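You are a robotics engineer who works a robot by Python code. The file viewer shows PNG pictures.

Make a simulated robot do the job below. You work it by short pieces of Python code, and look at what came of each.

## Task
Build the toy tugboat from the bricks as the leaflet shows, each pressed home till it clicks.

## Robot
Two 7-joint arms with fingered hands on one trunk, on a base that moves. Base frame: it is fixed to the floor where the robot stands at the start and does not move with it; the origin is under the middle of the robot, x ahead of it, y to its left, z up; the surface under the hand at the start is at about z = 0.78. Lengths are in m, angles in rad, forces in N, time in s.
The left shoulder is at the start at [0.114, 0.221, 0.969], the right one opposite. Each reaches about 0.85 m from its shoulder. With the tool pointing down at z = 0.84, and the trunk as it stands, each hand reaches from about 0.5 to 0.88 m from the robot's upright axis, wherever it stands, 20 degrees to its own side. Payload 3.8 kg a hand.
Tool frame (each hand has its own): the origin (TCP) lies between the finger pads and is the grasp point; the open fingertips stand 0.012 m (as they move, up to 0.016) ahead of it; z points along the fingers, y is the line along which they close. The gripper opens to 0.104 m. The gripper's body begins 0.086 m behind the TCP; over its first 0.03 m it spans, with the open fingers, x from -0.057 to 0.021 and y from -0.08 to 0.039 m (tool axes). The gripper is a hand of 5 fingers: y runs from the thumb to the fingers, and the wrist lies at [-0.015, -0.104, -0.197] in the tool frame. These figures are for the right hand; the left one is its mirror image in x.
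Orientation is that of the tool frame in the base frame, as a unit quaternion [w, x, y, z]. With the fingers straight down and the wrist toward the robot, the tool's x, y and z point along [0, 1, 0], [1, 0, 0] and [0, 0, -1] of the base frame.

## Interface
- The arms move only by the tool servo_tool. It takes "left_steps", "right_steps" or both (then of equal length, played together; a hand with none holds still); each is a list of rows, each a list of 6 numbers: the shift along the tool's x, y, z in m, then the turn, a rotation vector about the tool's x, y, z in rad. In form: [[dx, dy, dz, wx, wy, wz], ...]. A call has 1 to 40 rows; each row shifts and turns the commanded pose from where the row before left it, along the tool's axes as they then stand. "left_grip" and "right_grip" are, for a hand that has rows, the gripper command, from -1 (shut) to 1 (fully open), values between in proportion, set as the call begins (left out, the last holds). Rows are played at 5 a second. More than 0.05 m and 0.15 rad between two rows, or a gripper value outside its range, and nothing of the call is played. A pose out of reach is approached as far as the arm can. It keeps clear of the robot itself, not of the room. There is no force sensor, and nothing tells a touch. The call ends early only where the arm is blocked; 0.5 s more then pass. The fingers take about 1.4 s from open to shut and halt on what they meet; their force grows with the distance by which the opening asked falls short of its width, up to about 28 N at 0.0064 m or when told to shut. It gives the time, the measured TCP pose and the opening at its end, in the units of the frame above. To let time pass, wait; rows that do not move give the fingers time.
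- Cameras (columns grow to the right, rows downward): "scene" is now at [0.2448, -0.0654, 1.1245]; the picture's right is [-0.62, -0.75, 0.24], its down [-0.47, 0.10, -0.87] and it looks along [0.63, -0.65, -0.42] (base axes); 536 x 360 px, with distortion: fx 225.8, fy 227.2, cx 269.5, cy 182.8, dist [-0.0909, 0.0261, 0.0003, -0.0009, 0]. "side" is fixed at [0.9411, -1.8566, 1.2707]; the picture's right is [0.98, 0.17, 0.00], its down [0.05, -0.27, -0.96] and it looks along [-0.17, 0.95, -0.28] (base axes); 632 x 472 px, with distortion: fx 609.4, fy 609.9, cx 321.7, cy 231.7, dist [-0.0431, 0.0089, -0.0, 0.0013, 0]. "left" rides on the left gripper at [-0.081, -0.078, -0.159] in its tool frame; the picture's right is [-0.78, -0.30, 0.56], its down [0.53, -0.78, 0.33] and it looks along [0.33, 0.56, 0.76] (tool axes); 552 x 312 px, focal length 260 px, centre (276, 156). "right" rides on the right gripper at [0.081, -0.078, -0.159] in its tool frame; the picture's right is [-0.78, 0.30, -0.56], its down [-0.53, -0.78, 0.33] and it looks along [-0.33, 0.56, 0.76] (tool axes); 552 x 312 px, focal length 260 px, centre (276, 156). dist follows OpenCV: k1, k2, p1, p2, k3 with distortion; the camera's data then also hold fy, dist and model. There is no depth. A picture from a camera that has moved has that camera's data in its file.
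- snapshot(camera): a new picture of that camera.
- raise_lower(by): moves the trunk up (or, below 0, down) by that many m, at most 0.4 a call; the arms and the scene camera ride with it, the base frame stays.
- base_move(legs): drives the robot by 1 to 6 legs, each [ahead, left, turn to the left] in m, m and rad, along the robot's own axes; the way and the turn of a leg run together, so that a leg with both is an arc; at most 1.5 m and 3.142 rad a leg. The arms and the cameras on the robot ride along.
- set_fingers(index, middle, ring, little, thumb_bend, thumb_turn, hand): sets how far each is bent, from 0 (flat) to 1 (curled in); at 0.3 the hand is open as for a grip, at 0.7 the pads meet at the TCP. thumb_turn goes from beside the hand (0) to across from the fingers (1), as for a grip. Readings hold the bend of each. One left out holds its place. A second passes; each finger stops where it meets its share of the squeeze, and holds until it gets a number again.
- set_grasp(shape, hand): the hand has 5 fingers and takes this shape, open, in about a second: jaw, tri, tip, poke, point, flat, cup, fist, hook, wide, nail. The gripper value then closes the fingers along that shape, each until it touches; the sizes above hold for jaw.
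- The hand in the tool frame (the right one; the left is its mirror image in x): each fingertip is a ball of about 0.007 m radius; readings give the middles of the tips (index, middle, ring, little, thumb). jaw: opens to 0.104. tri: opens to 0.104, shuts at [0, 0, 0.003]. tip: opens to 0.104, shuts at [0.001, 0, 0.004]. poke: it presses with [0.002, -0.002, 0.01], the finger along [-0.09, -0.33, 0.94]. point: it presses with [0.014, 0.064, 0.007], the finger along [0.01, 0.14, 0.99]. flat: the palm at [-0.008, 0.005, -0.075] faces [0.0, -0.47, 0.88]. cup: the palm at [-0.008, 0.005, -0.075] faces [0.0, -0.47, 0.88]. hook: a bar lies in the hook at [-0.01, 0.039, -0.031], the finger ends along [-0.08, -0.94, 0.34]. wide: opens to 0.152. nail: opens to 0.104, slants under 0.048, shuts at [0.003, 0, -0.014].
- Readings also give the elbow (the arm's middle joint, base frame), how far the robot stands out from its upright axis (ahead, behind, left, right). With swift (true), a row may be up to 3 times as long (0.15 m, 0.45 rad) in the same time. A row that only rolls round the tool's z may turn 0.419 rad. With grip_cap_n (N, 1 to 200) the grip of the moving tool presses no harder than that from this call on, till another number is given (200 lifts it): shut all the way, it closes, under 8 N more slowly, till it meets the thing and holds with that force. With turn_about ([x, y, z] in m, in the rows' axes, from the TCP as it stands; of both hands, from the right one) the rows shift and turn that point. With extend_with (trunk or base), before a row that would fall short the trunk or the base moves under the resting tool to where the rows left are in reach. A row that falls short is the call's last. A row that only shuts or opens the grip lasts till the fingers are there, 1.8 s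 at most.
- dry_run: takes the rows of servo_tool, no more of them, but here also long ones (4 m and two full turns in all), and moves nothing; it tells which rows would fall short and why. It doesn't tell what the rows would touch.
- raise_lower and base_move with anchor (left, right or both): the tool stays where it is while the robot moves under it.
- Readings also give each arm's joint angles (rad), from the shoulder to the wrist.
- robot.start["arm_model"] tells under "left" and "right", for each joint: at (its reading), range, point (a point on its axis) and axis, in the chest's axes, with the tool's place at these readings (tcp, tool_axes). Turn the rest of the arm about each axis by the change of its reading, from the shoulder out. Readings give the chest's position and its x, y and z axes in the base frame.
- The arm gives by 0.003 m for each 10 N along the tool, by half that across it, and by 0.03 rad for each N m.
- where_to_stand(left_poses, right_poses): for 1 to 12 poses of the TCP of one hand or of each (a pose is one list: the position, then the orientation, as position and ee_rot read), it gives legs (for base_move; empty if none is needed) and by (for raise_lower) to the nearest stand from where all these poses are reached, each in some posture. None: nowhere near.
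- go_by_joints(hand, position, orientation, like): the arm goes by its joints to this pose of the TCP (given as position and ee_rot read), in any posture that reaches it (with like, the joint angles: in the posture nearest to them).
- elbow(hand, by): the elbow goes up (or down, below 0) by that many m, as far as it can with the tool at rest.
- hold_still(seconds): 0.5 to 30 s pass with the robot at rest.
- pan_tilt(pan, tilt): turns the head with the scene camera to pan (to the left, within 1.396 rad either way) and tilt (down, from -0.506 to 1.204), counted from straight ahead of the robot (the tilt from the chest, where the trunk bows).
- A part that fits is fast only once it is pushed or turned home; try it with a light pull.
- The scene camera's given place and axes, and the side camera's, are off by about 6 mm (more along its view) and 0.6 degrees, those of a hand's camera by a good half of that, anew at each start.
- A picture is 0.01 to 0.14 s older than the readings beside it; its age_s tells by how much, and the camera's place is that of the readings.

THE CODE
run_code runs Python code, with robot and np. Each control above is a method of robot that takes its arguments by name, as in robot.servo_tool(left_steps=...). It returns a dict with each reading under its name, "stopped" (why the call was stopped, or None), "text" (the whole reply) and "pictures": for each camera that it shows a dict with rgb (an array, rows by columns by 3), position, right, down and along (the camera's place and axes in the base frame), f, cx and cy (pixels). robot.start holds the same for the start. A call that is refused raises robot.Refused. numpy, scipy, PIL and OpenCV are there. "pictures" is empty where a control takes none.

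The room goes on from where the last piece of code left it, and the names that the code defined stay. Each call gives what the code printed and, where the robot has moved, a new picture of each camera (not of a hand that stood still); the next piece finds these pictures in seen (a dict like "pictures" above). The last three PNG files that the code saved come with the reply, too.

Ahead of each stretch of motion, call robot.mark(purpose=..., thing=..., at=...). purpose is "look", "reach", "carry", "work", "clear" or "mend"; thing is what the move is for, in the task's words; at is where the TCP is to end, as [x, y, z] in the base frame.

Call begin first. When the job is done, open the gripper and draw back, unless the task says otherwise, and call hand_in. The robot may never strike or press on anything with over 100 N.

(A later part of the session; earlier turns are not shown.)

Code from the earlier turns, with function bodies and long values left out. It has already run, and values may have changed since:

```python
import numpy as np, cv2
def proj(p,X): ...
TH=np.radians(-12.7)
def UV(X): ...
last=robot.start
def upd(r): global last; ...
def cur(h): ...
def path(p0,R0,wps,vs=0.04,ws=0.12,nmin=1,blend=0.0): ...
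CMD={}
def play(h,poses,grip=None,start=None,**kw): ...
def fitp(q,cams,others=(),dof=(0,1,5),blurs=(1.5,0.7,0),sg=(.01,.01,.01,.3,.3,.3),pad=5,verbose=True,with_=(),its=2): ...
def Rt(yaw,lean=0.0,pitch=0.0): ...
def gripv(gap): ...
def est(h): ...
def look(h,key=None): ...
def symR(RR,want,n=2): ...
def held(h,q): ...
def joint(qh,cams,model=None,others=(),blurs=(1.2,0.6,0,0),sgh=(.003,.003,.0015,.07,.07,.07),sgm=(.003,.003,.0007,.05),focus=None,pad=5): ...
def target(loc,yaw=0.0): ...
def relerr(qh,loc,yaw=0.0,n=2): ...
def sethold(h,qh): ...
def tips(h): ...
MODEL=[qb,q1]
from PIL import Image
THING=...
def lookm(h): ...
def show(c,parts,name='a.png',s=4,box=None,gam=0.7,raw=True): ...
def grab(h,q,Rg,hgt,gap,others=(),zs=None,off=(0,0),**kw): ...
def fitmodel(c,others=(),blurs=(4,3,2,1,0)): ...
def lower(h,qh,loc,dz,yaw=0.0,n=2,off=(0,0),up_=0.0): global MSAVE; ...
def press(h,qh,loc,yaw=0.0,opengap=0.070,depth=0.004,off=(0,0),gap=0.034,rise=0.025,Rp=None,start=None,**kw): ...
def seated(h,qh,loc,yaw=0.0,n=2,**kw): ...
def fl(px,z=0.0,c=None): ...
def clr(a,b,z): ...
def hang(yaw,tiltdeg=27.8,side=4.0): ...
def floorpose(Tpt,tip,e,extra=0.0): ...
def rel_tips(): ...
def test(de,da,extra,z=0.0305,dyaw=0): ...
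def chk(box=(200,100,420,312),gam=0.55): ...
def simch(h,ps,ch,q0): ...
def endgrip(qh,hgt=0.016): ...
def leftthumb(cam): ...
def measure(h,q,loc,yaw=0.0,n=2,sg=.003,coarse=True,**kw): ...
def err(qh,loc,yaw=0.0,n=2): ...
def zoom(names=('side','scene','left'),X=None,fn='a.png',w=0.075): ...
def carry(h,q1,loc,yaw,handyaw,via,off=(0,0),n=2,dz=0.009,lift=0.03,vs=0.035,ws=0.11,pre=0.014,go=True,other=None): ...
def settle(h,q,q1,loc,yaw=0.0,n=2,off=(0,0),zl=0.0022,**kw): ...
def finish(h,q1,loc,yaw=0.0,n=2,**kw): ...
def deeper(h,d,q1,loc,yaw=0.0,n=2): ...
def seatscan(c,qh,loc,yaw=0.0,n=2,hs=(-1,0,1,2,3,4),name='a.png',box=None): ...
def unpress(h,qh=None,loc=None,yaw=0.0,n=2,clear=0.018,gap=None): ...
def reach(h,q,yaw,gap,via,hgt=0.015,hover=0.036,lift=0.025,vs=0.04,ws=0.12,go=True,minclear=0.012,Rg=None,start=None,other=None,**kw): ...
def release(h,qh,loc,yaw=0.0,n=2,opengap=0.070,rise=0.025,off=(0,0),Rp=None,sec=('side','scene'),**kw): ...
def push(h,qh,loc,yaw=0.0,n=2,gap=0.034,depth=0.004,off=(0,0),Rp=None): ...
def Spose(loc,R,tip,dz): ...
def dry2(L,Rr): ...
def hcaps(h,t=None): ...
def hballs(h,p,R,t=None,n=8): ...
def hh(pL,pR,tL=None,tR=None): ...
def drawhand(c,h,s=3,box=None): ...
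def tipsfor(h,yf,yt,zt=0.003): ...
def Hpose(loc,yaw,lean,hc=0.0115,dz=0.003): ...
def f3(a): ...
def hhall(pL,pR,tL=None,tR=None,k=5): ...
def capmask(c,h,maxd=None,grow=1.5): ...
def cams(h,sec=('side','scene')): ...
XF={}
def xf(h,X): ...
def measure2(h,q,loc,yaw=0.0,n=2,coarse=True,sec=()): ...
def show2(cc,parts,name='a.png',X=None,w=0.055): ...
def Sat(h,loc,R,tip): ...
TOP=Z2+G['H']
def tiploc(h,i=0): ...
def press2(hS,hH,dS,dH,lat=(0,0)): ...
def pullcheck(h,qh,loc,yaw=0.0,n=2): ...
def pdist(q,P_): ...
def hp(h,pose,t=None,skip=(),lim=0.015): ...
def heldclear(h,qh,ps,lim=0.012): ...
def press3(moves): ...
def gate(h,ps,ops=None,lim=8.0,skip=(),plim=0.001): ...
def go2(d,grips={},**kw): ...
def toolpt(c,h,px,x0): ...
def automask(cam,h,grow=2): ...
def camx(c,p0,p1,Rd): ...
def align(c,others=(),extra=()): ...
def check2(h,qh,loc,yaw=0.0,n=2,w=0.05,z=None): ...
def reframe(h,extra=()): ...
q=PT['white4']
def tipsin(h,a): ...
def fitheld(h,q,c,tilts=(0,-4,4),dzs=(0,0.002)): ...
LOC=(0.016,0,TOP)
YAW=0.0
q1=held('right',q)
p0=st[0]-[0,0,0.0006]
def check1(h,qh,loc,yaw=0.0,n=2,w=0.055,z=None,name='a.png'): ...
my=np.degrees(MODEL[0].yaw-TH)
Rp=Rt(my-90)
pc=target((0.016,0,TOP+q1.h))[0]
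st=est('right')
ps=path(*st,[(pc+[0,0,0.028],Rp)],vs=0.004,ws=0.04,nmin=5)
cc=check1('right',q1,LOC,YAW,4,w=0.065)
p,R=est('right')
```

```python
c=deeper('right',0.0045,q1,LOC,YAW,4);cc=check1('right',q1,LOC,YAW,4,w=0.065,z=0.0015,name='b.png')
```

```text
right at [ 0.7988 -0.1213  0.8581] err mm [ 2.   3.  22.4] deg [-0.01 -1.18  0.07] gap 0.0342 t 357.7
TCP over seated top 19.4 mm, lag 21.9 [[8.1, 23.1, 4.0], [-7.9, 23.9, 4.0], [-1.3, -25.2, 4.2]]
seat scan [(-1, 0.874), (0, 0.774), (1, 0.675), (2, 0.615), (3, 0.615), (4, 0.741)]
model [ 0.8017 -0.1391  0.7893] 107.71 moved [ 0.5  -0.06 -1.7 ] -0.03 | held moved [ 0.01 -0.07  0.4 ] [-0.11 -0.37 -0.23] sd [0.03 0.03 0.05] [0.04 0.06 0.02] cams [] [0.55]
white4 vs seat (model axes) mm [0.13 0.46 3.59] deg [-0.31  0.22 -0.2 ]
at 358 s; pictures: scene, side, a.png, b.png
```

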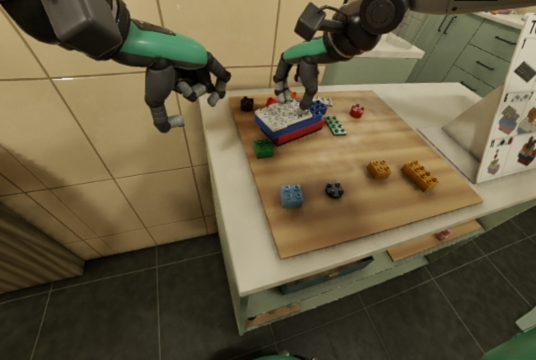

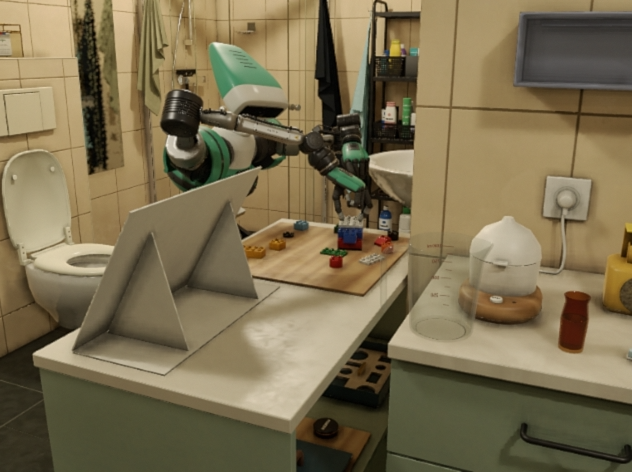

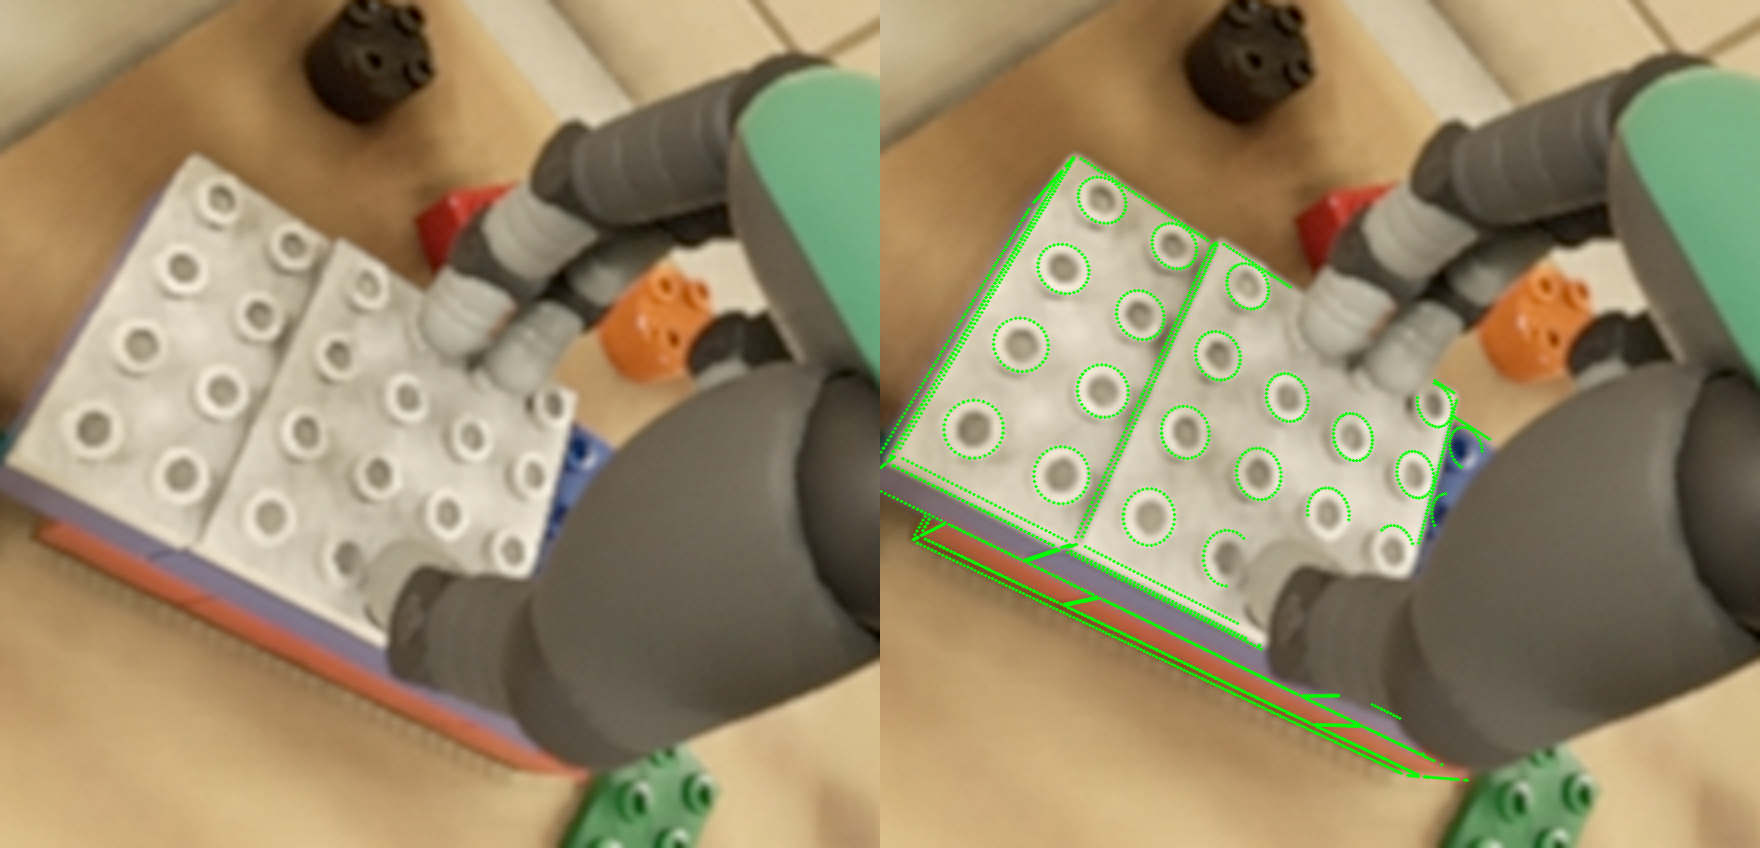

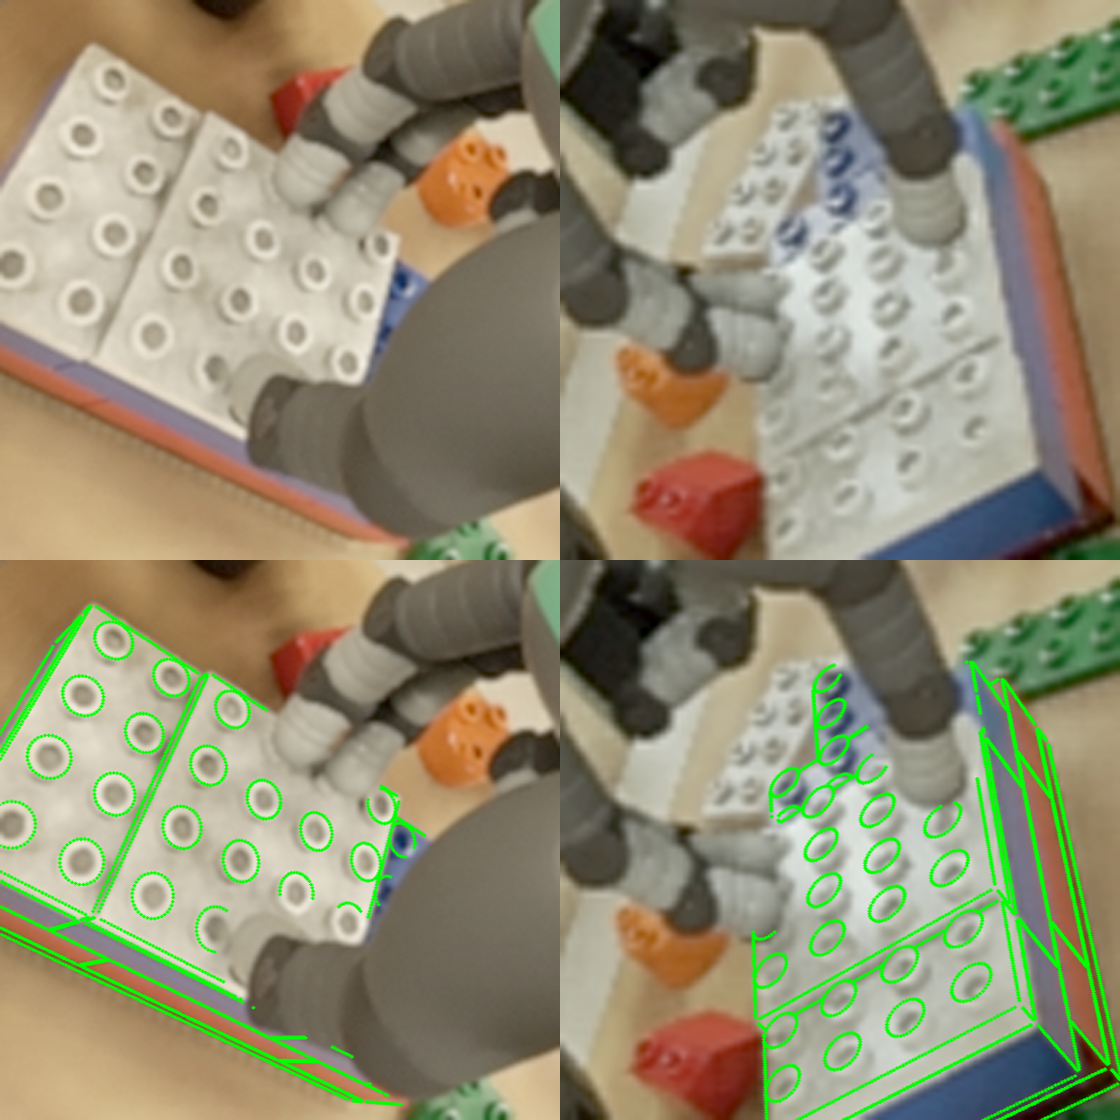

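```python
cc=cams('right',sec=('left',));cl=cc[1];cl=camx(cl,*XF['left'])
def crop(c,X,w,s,gam=1.0):
    uv=proj(c,X)[0];d=(X-c['position'])@c['along'];r_=int(w/d*c['f']);x0,y0=int(uv[0])-r_,int(uv[1])-r_
    ims=[look(c['h'])['raw'].astype(float) for k in range(6)];im=np.mean(ims,0)[max(0,y0):y0+2*r_,max(0,x0):x0+2*r_];lo,hi=np.percentile(im,[25,99.5]);im=np.clip((im-lo)/(hi-lo),0,1)**gam*255
    return cv2.resize(im.astype(np.uint8),None,fx=s,fy=s,interpolation=cv2.INTER_CUBIC),(max(0,x0),max(0,y0))
im,o=crop(cl,target((0.044,0,TOP+0.008))[0],0.048,11,1.5);Image.fromarray(im).save('a.png');print(o,im.shape)
im,o2=crop(look('scene'),target((0.035,0.02,TOP+0.003))[0],0.05,18);Image.fromarray(im).save('b.png');print(o2,im.shape)
for c_ in (cl,look('scene'),cc[0]):
    v=target((0.04,0.0,TOP))[0]-c_['position'];v=MODEL[0].R.T@v;print(np.round(v/-v[2],2),np.linalg.norm(v).round(3))
```

```text
(250, 62) (814, 814, 3)
(264, 95) (900, 900, 3)
[-1.23 -0.56 -1.  ] 0.346
[-1.01 -1.1  -1.  ] 0.464
[-0.34 -0.43 -1.  ] 0.203
at 358 s; pictures: a.png, b.png
```

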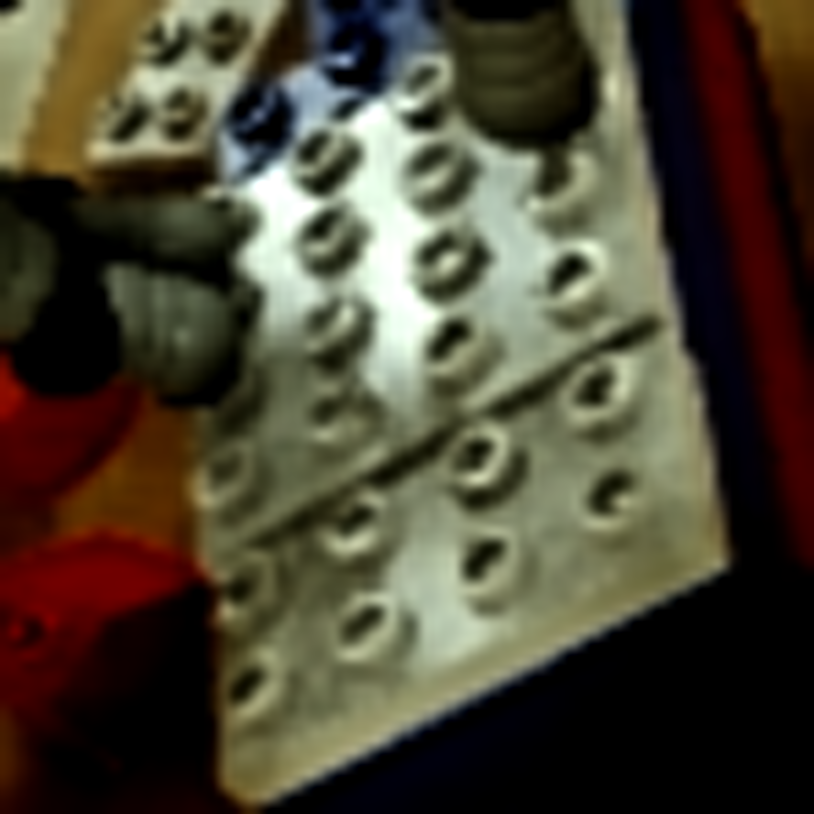

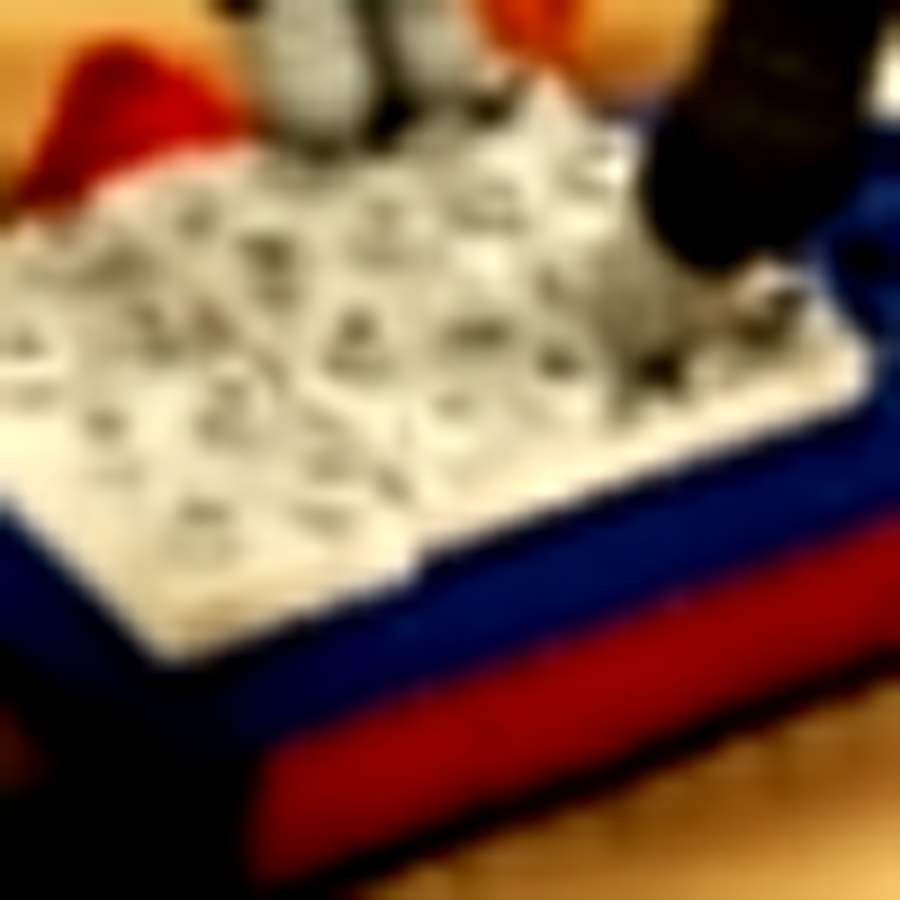

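```python
import inspect
print(CMD['right'][0],est('right')[0],tips('right'),last['right_fingertips'],last['right_bend'])
```

```text
[ 0.75   -0.2964  0.8357] [ 0.7503 -0.2953  0.8576] [[8.1, 23.1, 4.0], [-7.9, 23.9, 4.0], [-1.3, -25.2, 4.2]] [[0.0081, 0.0231, 0.004], [-0.0079, 0.0239, 0.004], [-0.0256, -0.0072, -0.0558], [-0.0364, -0.0088, -0.062], [-0.0013, -0.0252, 0.0042]] [0.58, 0.57, 0.95, 0.96, 0.56, 1.0]
at 358 s; pictures: none, as the robot has not moved
```

```python
c=lookm('right');Image.fromarray(cv2.resize(c['raw'],None,fx=3,fy=3,interpolation=cv2.INTER_CUBIC)).save('a.png')
zoom(X=MODEL[0].p+MODEL[0].R@[0.016,0,0.045],fn='b.png',names=('side','scene','left'),w=0.06)
print(THING)
```

```text
{'redA': 'red 2x4 brick', 'redB': 'red 2x4 brick', 'redD': 'red 2x4 brick', 'blueA': 'blue 2x4 brick', 'blueB': 'blue 2x4 brick', 'blueC': 'blue 2x4 brick', 'blueD': 'blue 2x4 brick', 'blue2': 'blue 2x2 brick', 'whiteA': 'white 2x4 plate', 'whiteB': 'white 2x4 plate', 'white4': 'white 4x4 plate', 'yel2': 'yellow 2x2 brick', 'yel4': 'yellow 2x4 brick', 'orange': 'orange round brick', 'slope': 'red slope brick', 'bround': 'black round brick', 'lblue': 'light blue 2x2 brick', 'gplate': 'green 2x4 plate', 'rround': 'red round brick', 'bplate': 'black round plate'}
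at 358 s; pictures: a.png, b.png
```

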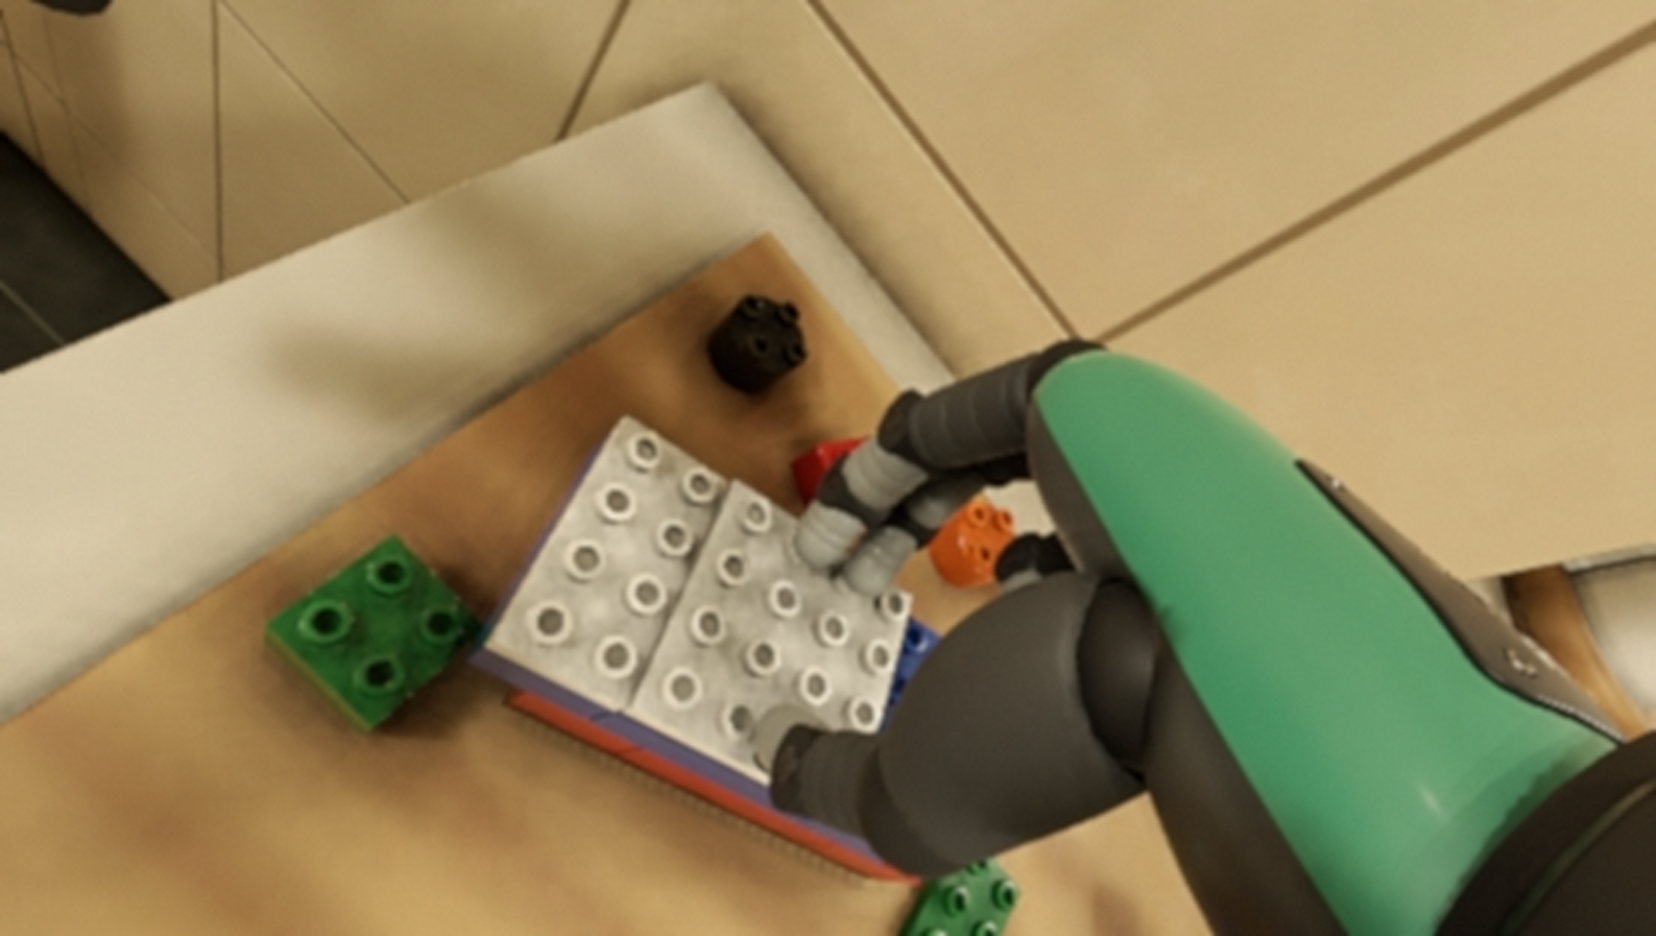

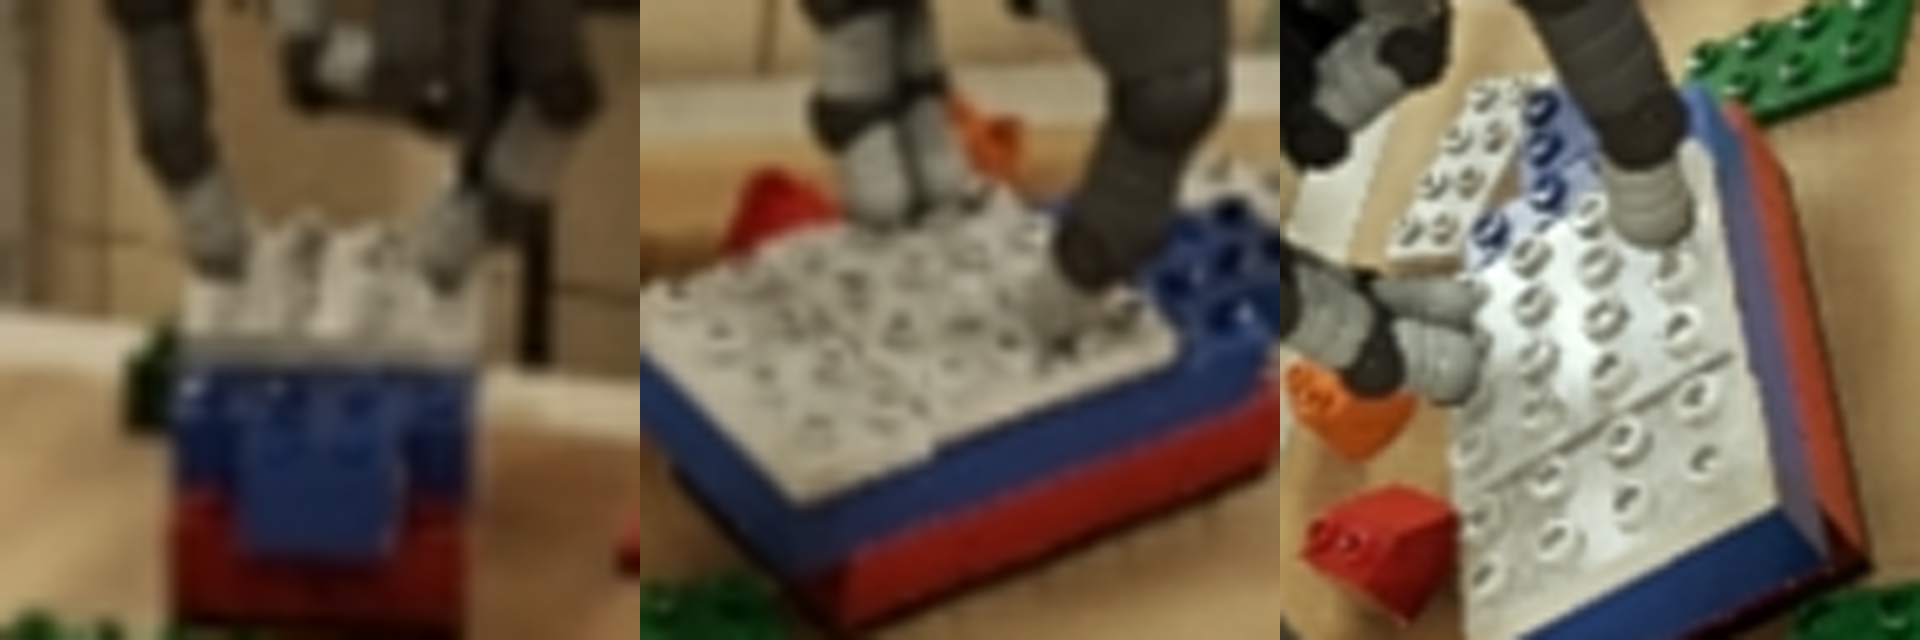

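```python
robot.mark(purpose='work',thing='white 4x4 plate',at=[float(x) for x in est('right')[0]])
press3({'right':[(0,0,9),(0,0,16),(0,0,19),(0,-0.5,19.3),(0,-1.0,19.3),(0,-1.0,19.3)]})
c=lookm('right');seatscan(c,q1,LOC,YAW,4,hs=(0,1,2,2.7,3.5,4.4))
cc=check1('right',q1,LOC,YAW,4,z=0.003,name='b.png')
```

```text
right [ 0.798  -0.1214  0.8578] lag [ 2.4 -1.   2.8] deg [-0.17  0.15  0.05] [[9.1, 26.5, 5.1], [-9.1, 24.3, 4.2], [0.6, -24.9, 2.8]]
t 359.2
seat scan [(0, 0.746), (1, 0.657), (2, 0.611), (2.7, 0.615), (3.5, 0.66), (4.4, 0.78)]
model [ 0.8018 -0.1376  0.7887] 107.78 moved [ 0.23  0.02 -0.26] 0.07 | held moved [-0.25  0.02  0.27] [-0.08 -0.4  -0.01] sd [0.03 0.03 0.06] [0.04 0.06 0.02] cams [] [0.6]
white4 vs seat (model axes) mm [0.13 0.42 3.53] deg [-0.36  0.2  -0.08]
at 359 s; pictures: scene, side, a.png, b.png
```

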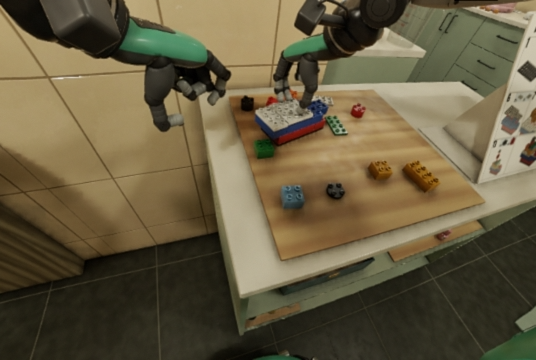

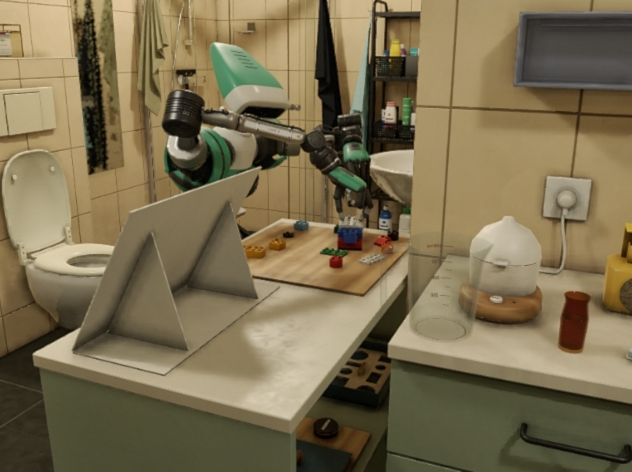

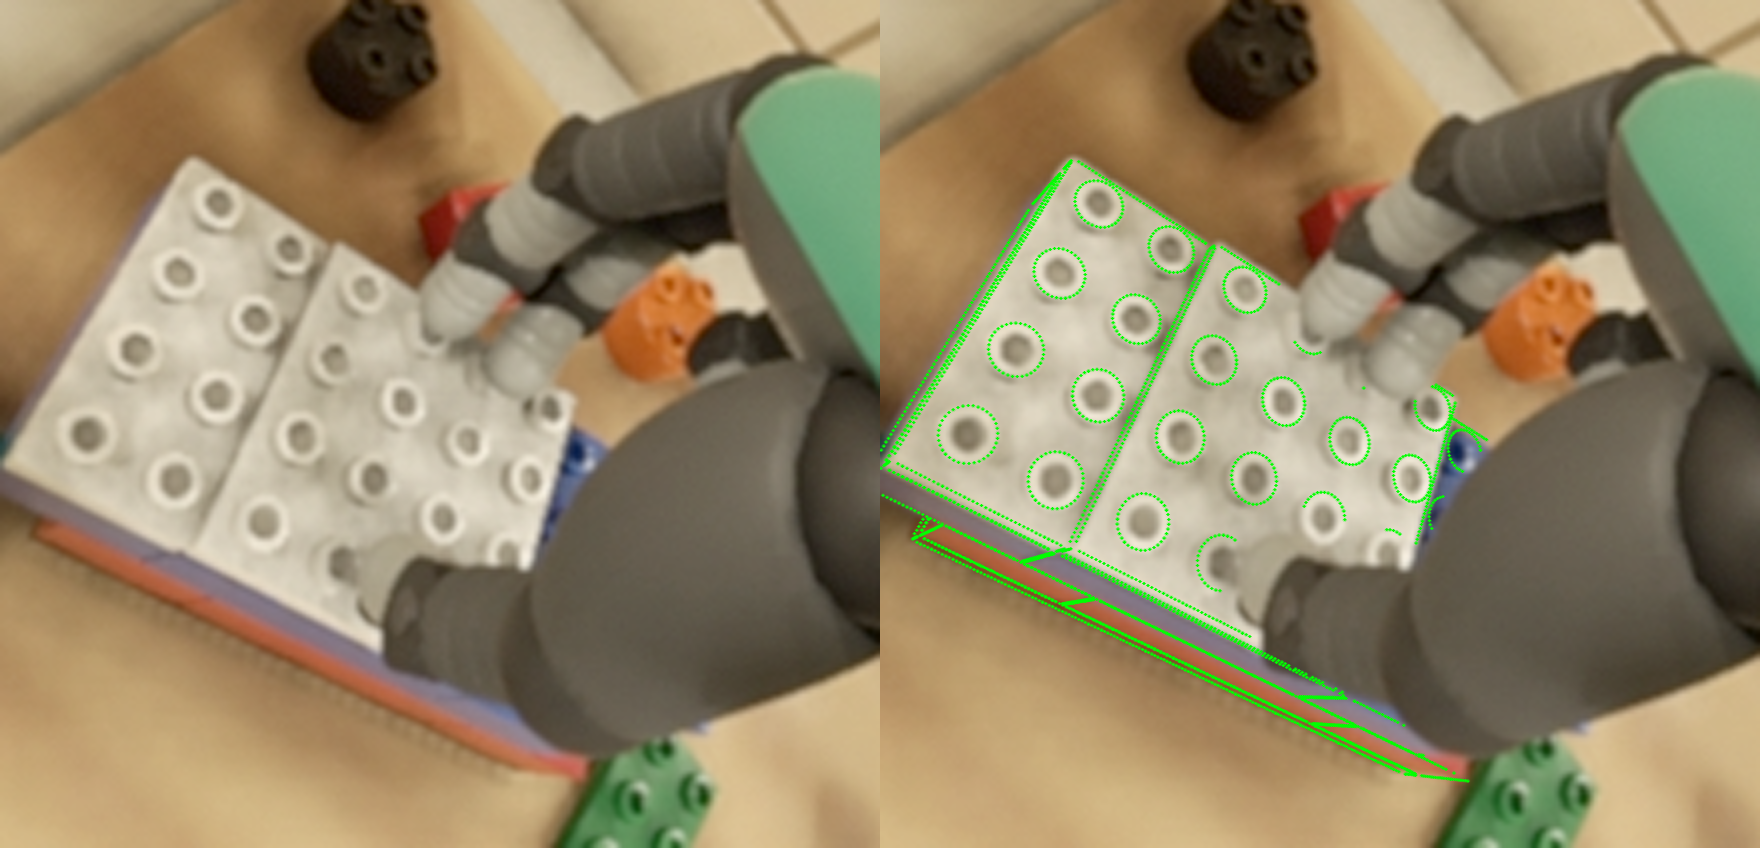

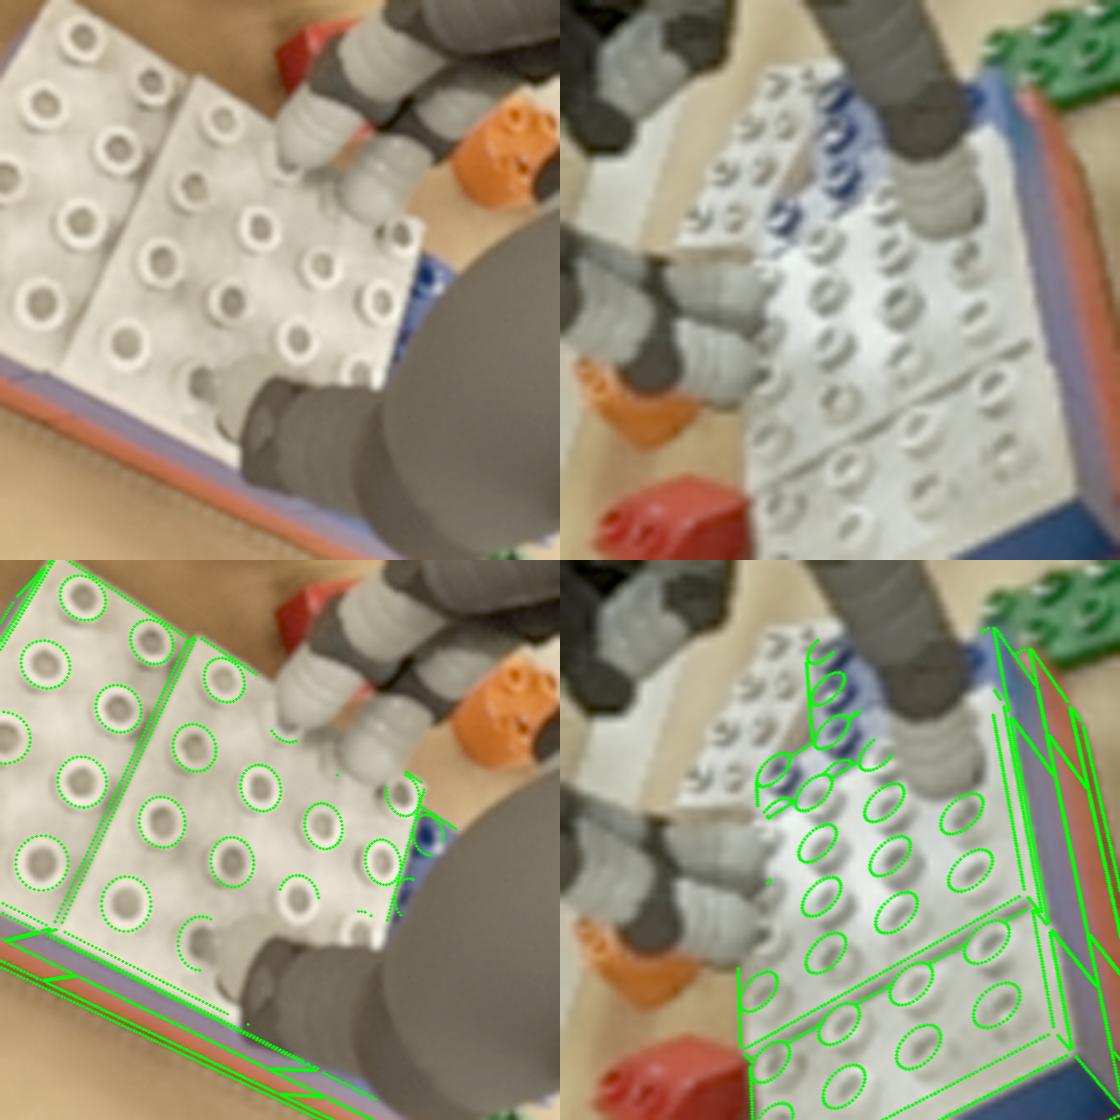

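```python
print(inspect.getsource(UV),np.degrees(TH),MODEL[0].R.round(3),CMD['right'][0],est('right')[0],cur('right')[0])
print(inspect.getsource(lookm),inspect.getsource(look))
pic=robot.snapshot(camera='right')['pictures']['right'];print({k:v for k,v in pic.items() if k!='rgb'})
pl=robot.snapshot(camera='left')['pictures']['left']
Image.fromarray(cv2.resize(pic['rgb'][120:300,140:330],None,fx=7,fy=7,interpolation=cv2.INTER_CUBIC)).save('a.png')
Image.fromarray(cv2.resize(pl['rgb'],None,fx=3,fy=3,interpolation=cv2.INTER_CUBIC)).save('b.png')
```

```text
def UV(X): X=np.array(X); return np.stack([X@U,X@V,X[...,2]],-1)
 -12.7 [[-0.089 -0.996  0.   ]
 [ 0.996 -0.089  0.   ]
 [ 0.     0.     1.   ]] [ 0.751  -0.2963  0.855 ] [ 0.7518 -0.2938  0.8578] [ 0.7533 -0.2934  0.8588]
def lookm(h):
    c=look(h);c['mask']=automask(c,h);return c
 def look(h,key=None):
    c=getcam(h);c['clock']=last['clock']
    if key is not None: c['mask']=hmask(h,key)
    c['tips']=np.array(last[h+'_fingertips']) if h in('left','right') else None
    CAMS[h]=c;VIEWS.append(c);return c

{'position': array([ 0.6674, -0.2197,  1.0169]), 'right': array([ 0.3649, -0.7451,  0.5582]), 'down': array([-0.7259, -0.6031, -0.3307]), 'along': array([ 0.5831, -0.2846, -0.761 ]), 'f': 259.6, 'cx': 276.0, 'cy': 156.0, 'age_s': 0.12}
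at 359 s; pictures: a.png, b.png
```

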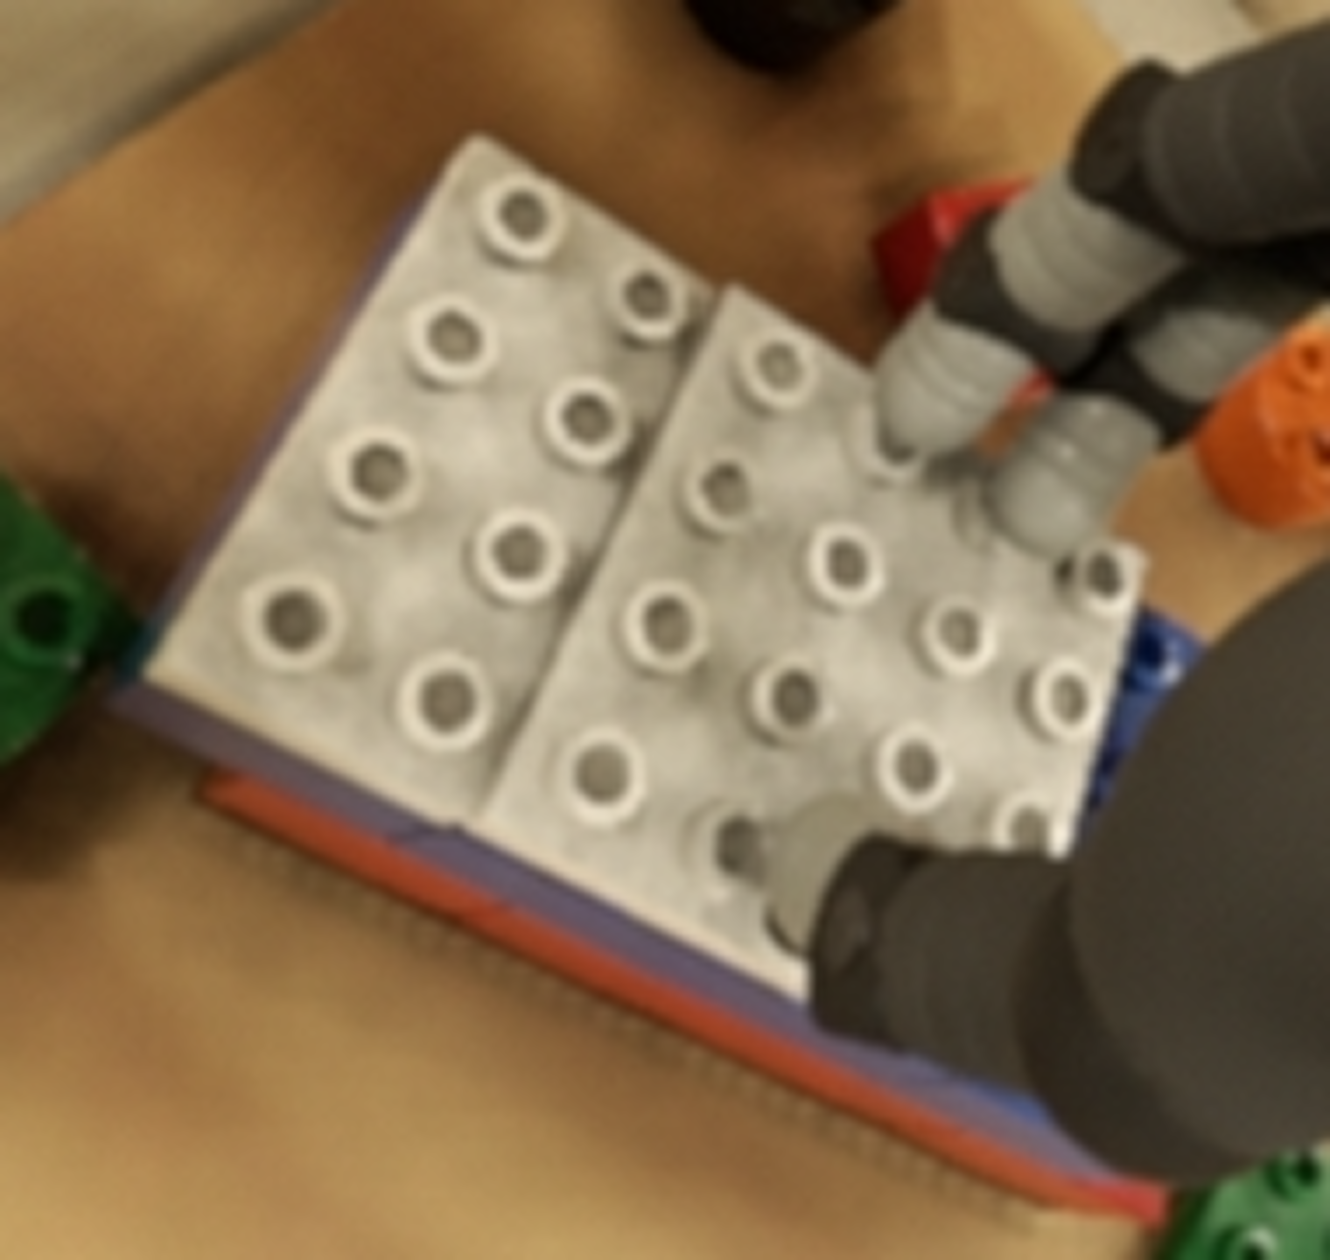

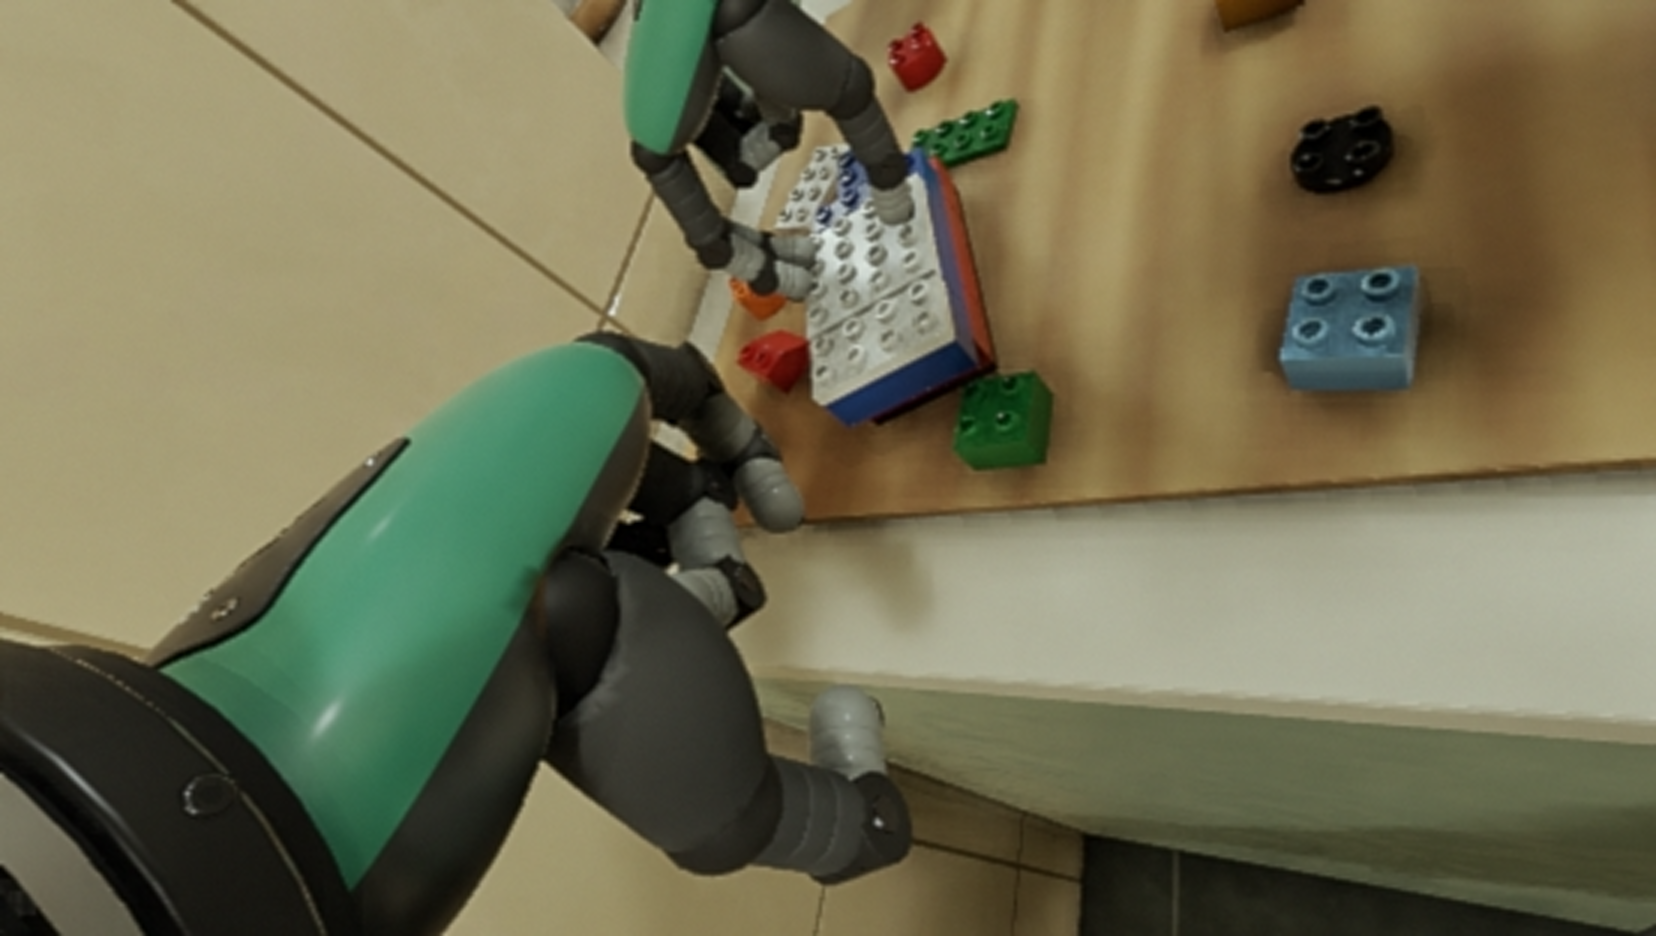

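```python
from scipy import ndimage as ndi
cR=lookm('right');cL=lookm('left');cL=camx(cL,*XF['left'])
b=MODEL[0]
def rectify(c,z,xr=(-0.024,0.088),yr=(-0.04,0.04),res=0.000125):
    xs=np.arange(xr[0],xr[1],res);ys=np.arange(yr[0],yr[1],res);Xg,Yg=np.meshgrid(xs,ys)
    P=b.p+np.stack([Xg,Yg,np.full_like(Xg,z)],-1).reshape(-1,3)@b.R.T
    uv=proj(c,P).reshape(Xg.shape+(2,)).astype(np.float32)
    return cv2.remap(c['raw'],uv[...,0]-0.5*0,uv[...,1]-0.5*0,cv2.INTER_CUBIC),xs,ys
zt=TOP+0.0064+0.0044
iR,xs,ys=rectify(cR,zt);iL,_,_=rectify(cL,zt)
def grid(im):
    im=im.copy()
    for x in np.arange(-0.008,0.08,0.016):
        for y in (-0.024,-0.008,0.008,0.024):
            cv2.drawMarker(im,(int((x-xs[0])/0.000125),int((y-ys[0])/0.000125)),(255,0,0),cv2.MARKER_CROSS,14,1)
    return im
Image.fromarray(np.hstack([grid(iR),grid(iL)])).save('a.png')
```

```text
at 359 s; pictures: a.png
```

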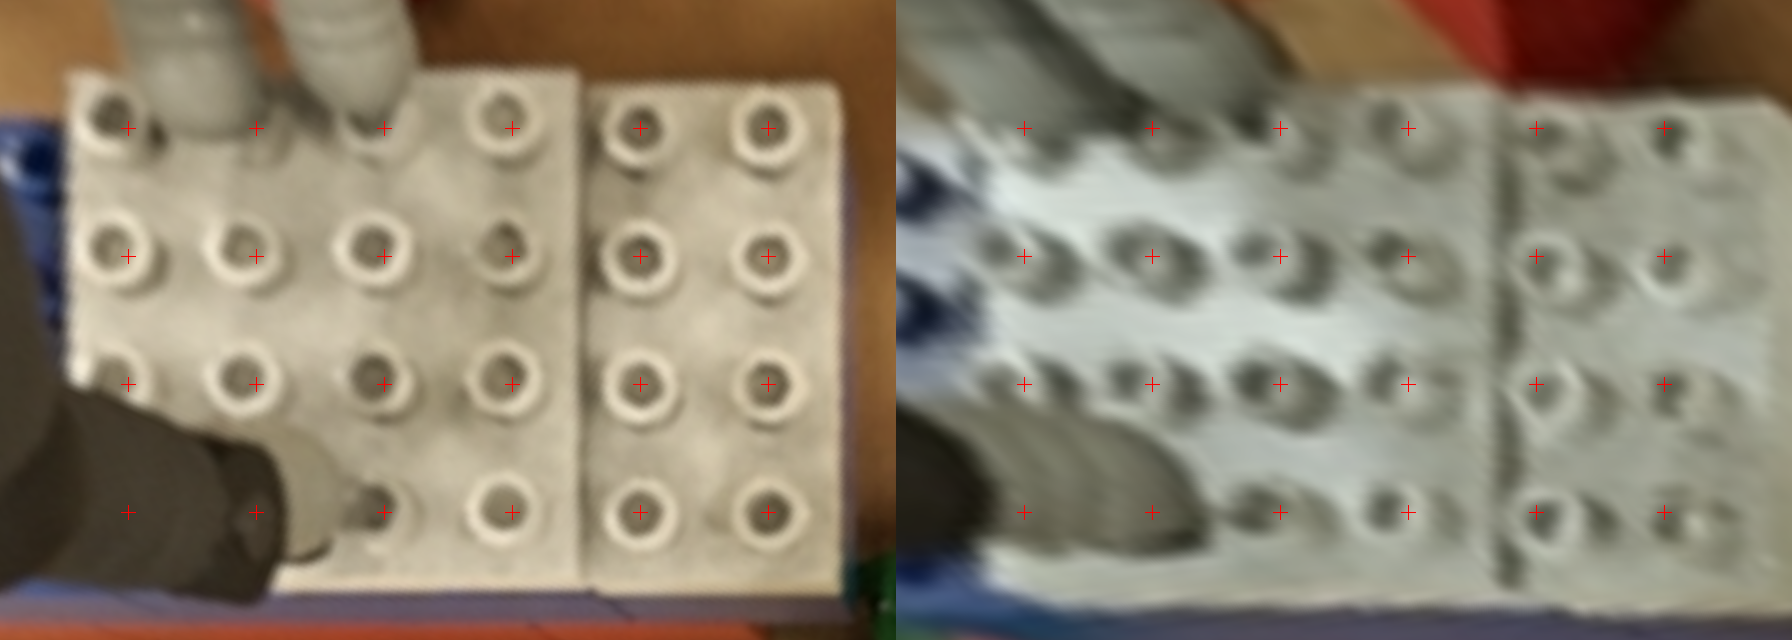

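```python
def hop(h,loc,xy,zc,Rp,lift=0.009,gap=None,nd=5):
    """lift off, step to model-local xy and press to command height zc"""
    st=CMD[h];z1=est(h)[0][2];pc=(MODEL[0].p+MODEL[0].R@[xy[0],xy[1],0])[:2];p0=st[0][:2]
    robot.mark(purpose='work',thing=THING[q1.name],at=[float(pc[0]),float(pc[1]),float(z1-0.002)])
    ps=[]
    if z1-st[0][2]>0.006: ps+=[(np.r_[p0,z1-0.003],st[1])]
    ps+=[(np.r_[p0,z1+0.6*lift],st[1]),(np.r_[p0+(pc-p0)*0.25,z1+lift],st[1]),(np.r_[p0+(pc-p0)*0.8,z1+lift],Rp),(np.r_[pc,z1+0.7*lift],Rp)]
    ps+=[(np.r_[pc,z],Rp) for z in np.linspace(z1+0.7*lift,zc,nd+1)[1:]]+[(np.r_[pc,zc],Rp)]
    play(h,ps,None if gap is None else gripv(gap),start=st);print('lag %.1f'%((est(h)[0][2]-zc)*1e3),tips(h))
hop('right',LOC,(0.032,0),0.8375,Rp)
cc=check1('right',q1,LOC,YAW,4,z=0.002,name='b.png')
```

```text
right at [ 0.7933 -0.1035  0.8546] err mm [ 1.3  3.6 17.1] deg [ 0.03 -1.34  0.07] gap 0.0361 t 361.6
lag 17.4 [[8.0, 22.9, 4.1], [-9.1, 23.1, 2.8], [-1.2, -26.8, 2.6]]
model [ 0.8018 -0.1368  0.7893] 107.93 moved [-0.07 -0.09  0.01] -0.07 | held moved [ 0.14 -0.28  0.34] [-4.29  0.49 -0.18] sd [0.05 0.05 0.09] [0.12 0.1  0.04] cams [] [0.55]
white4 vs seat (model axes) mm [-0.46 -0.02  2.33] deg [ 1.79  3.93 -0.11]
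at 362 s; pictures: scene, right, side, b.png
```

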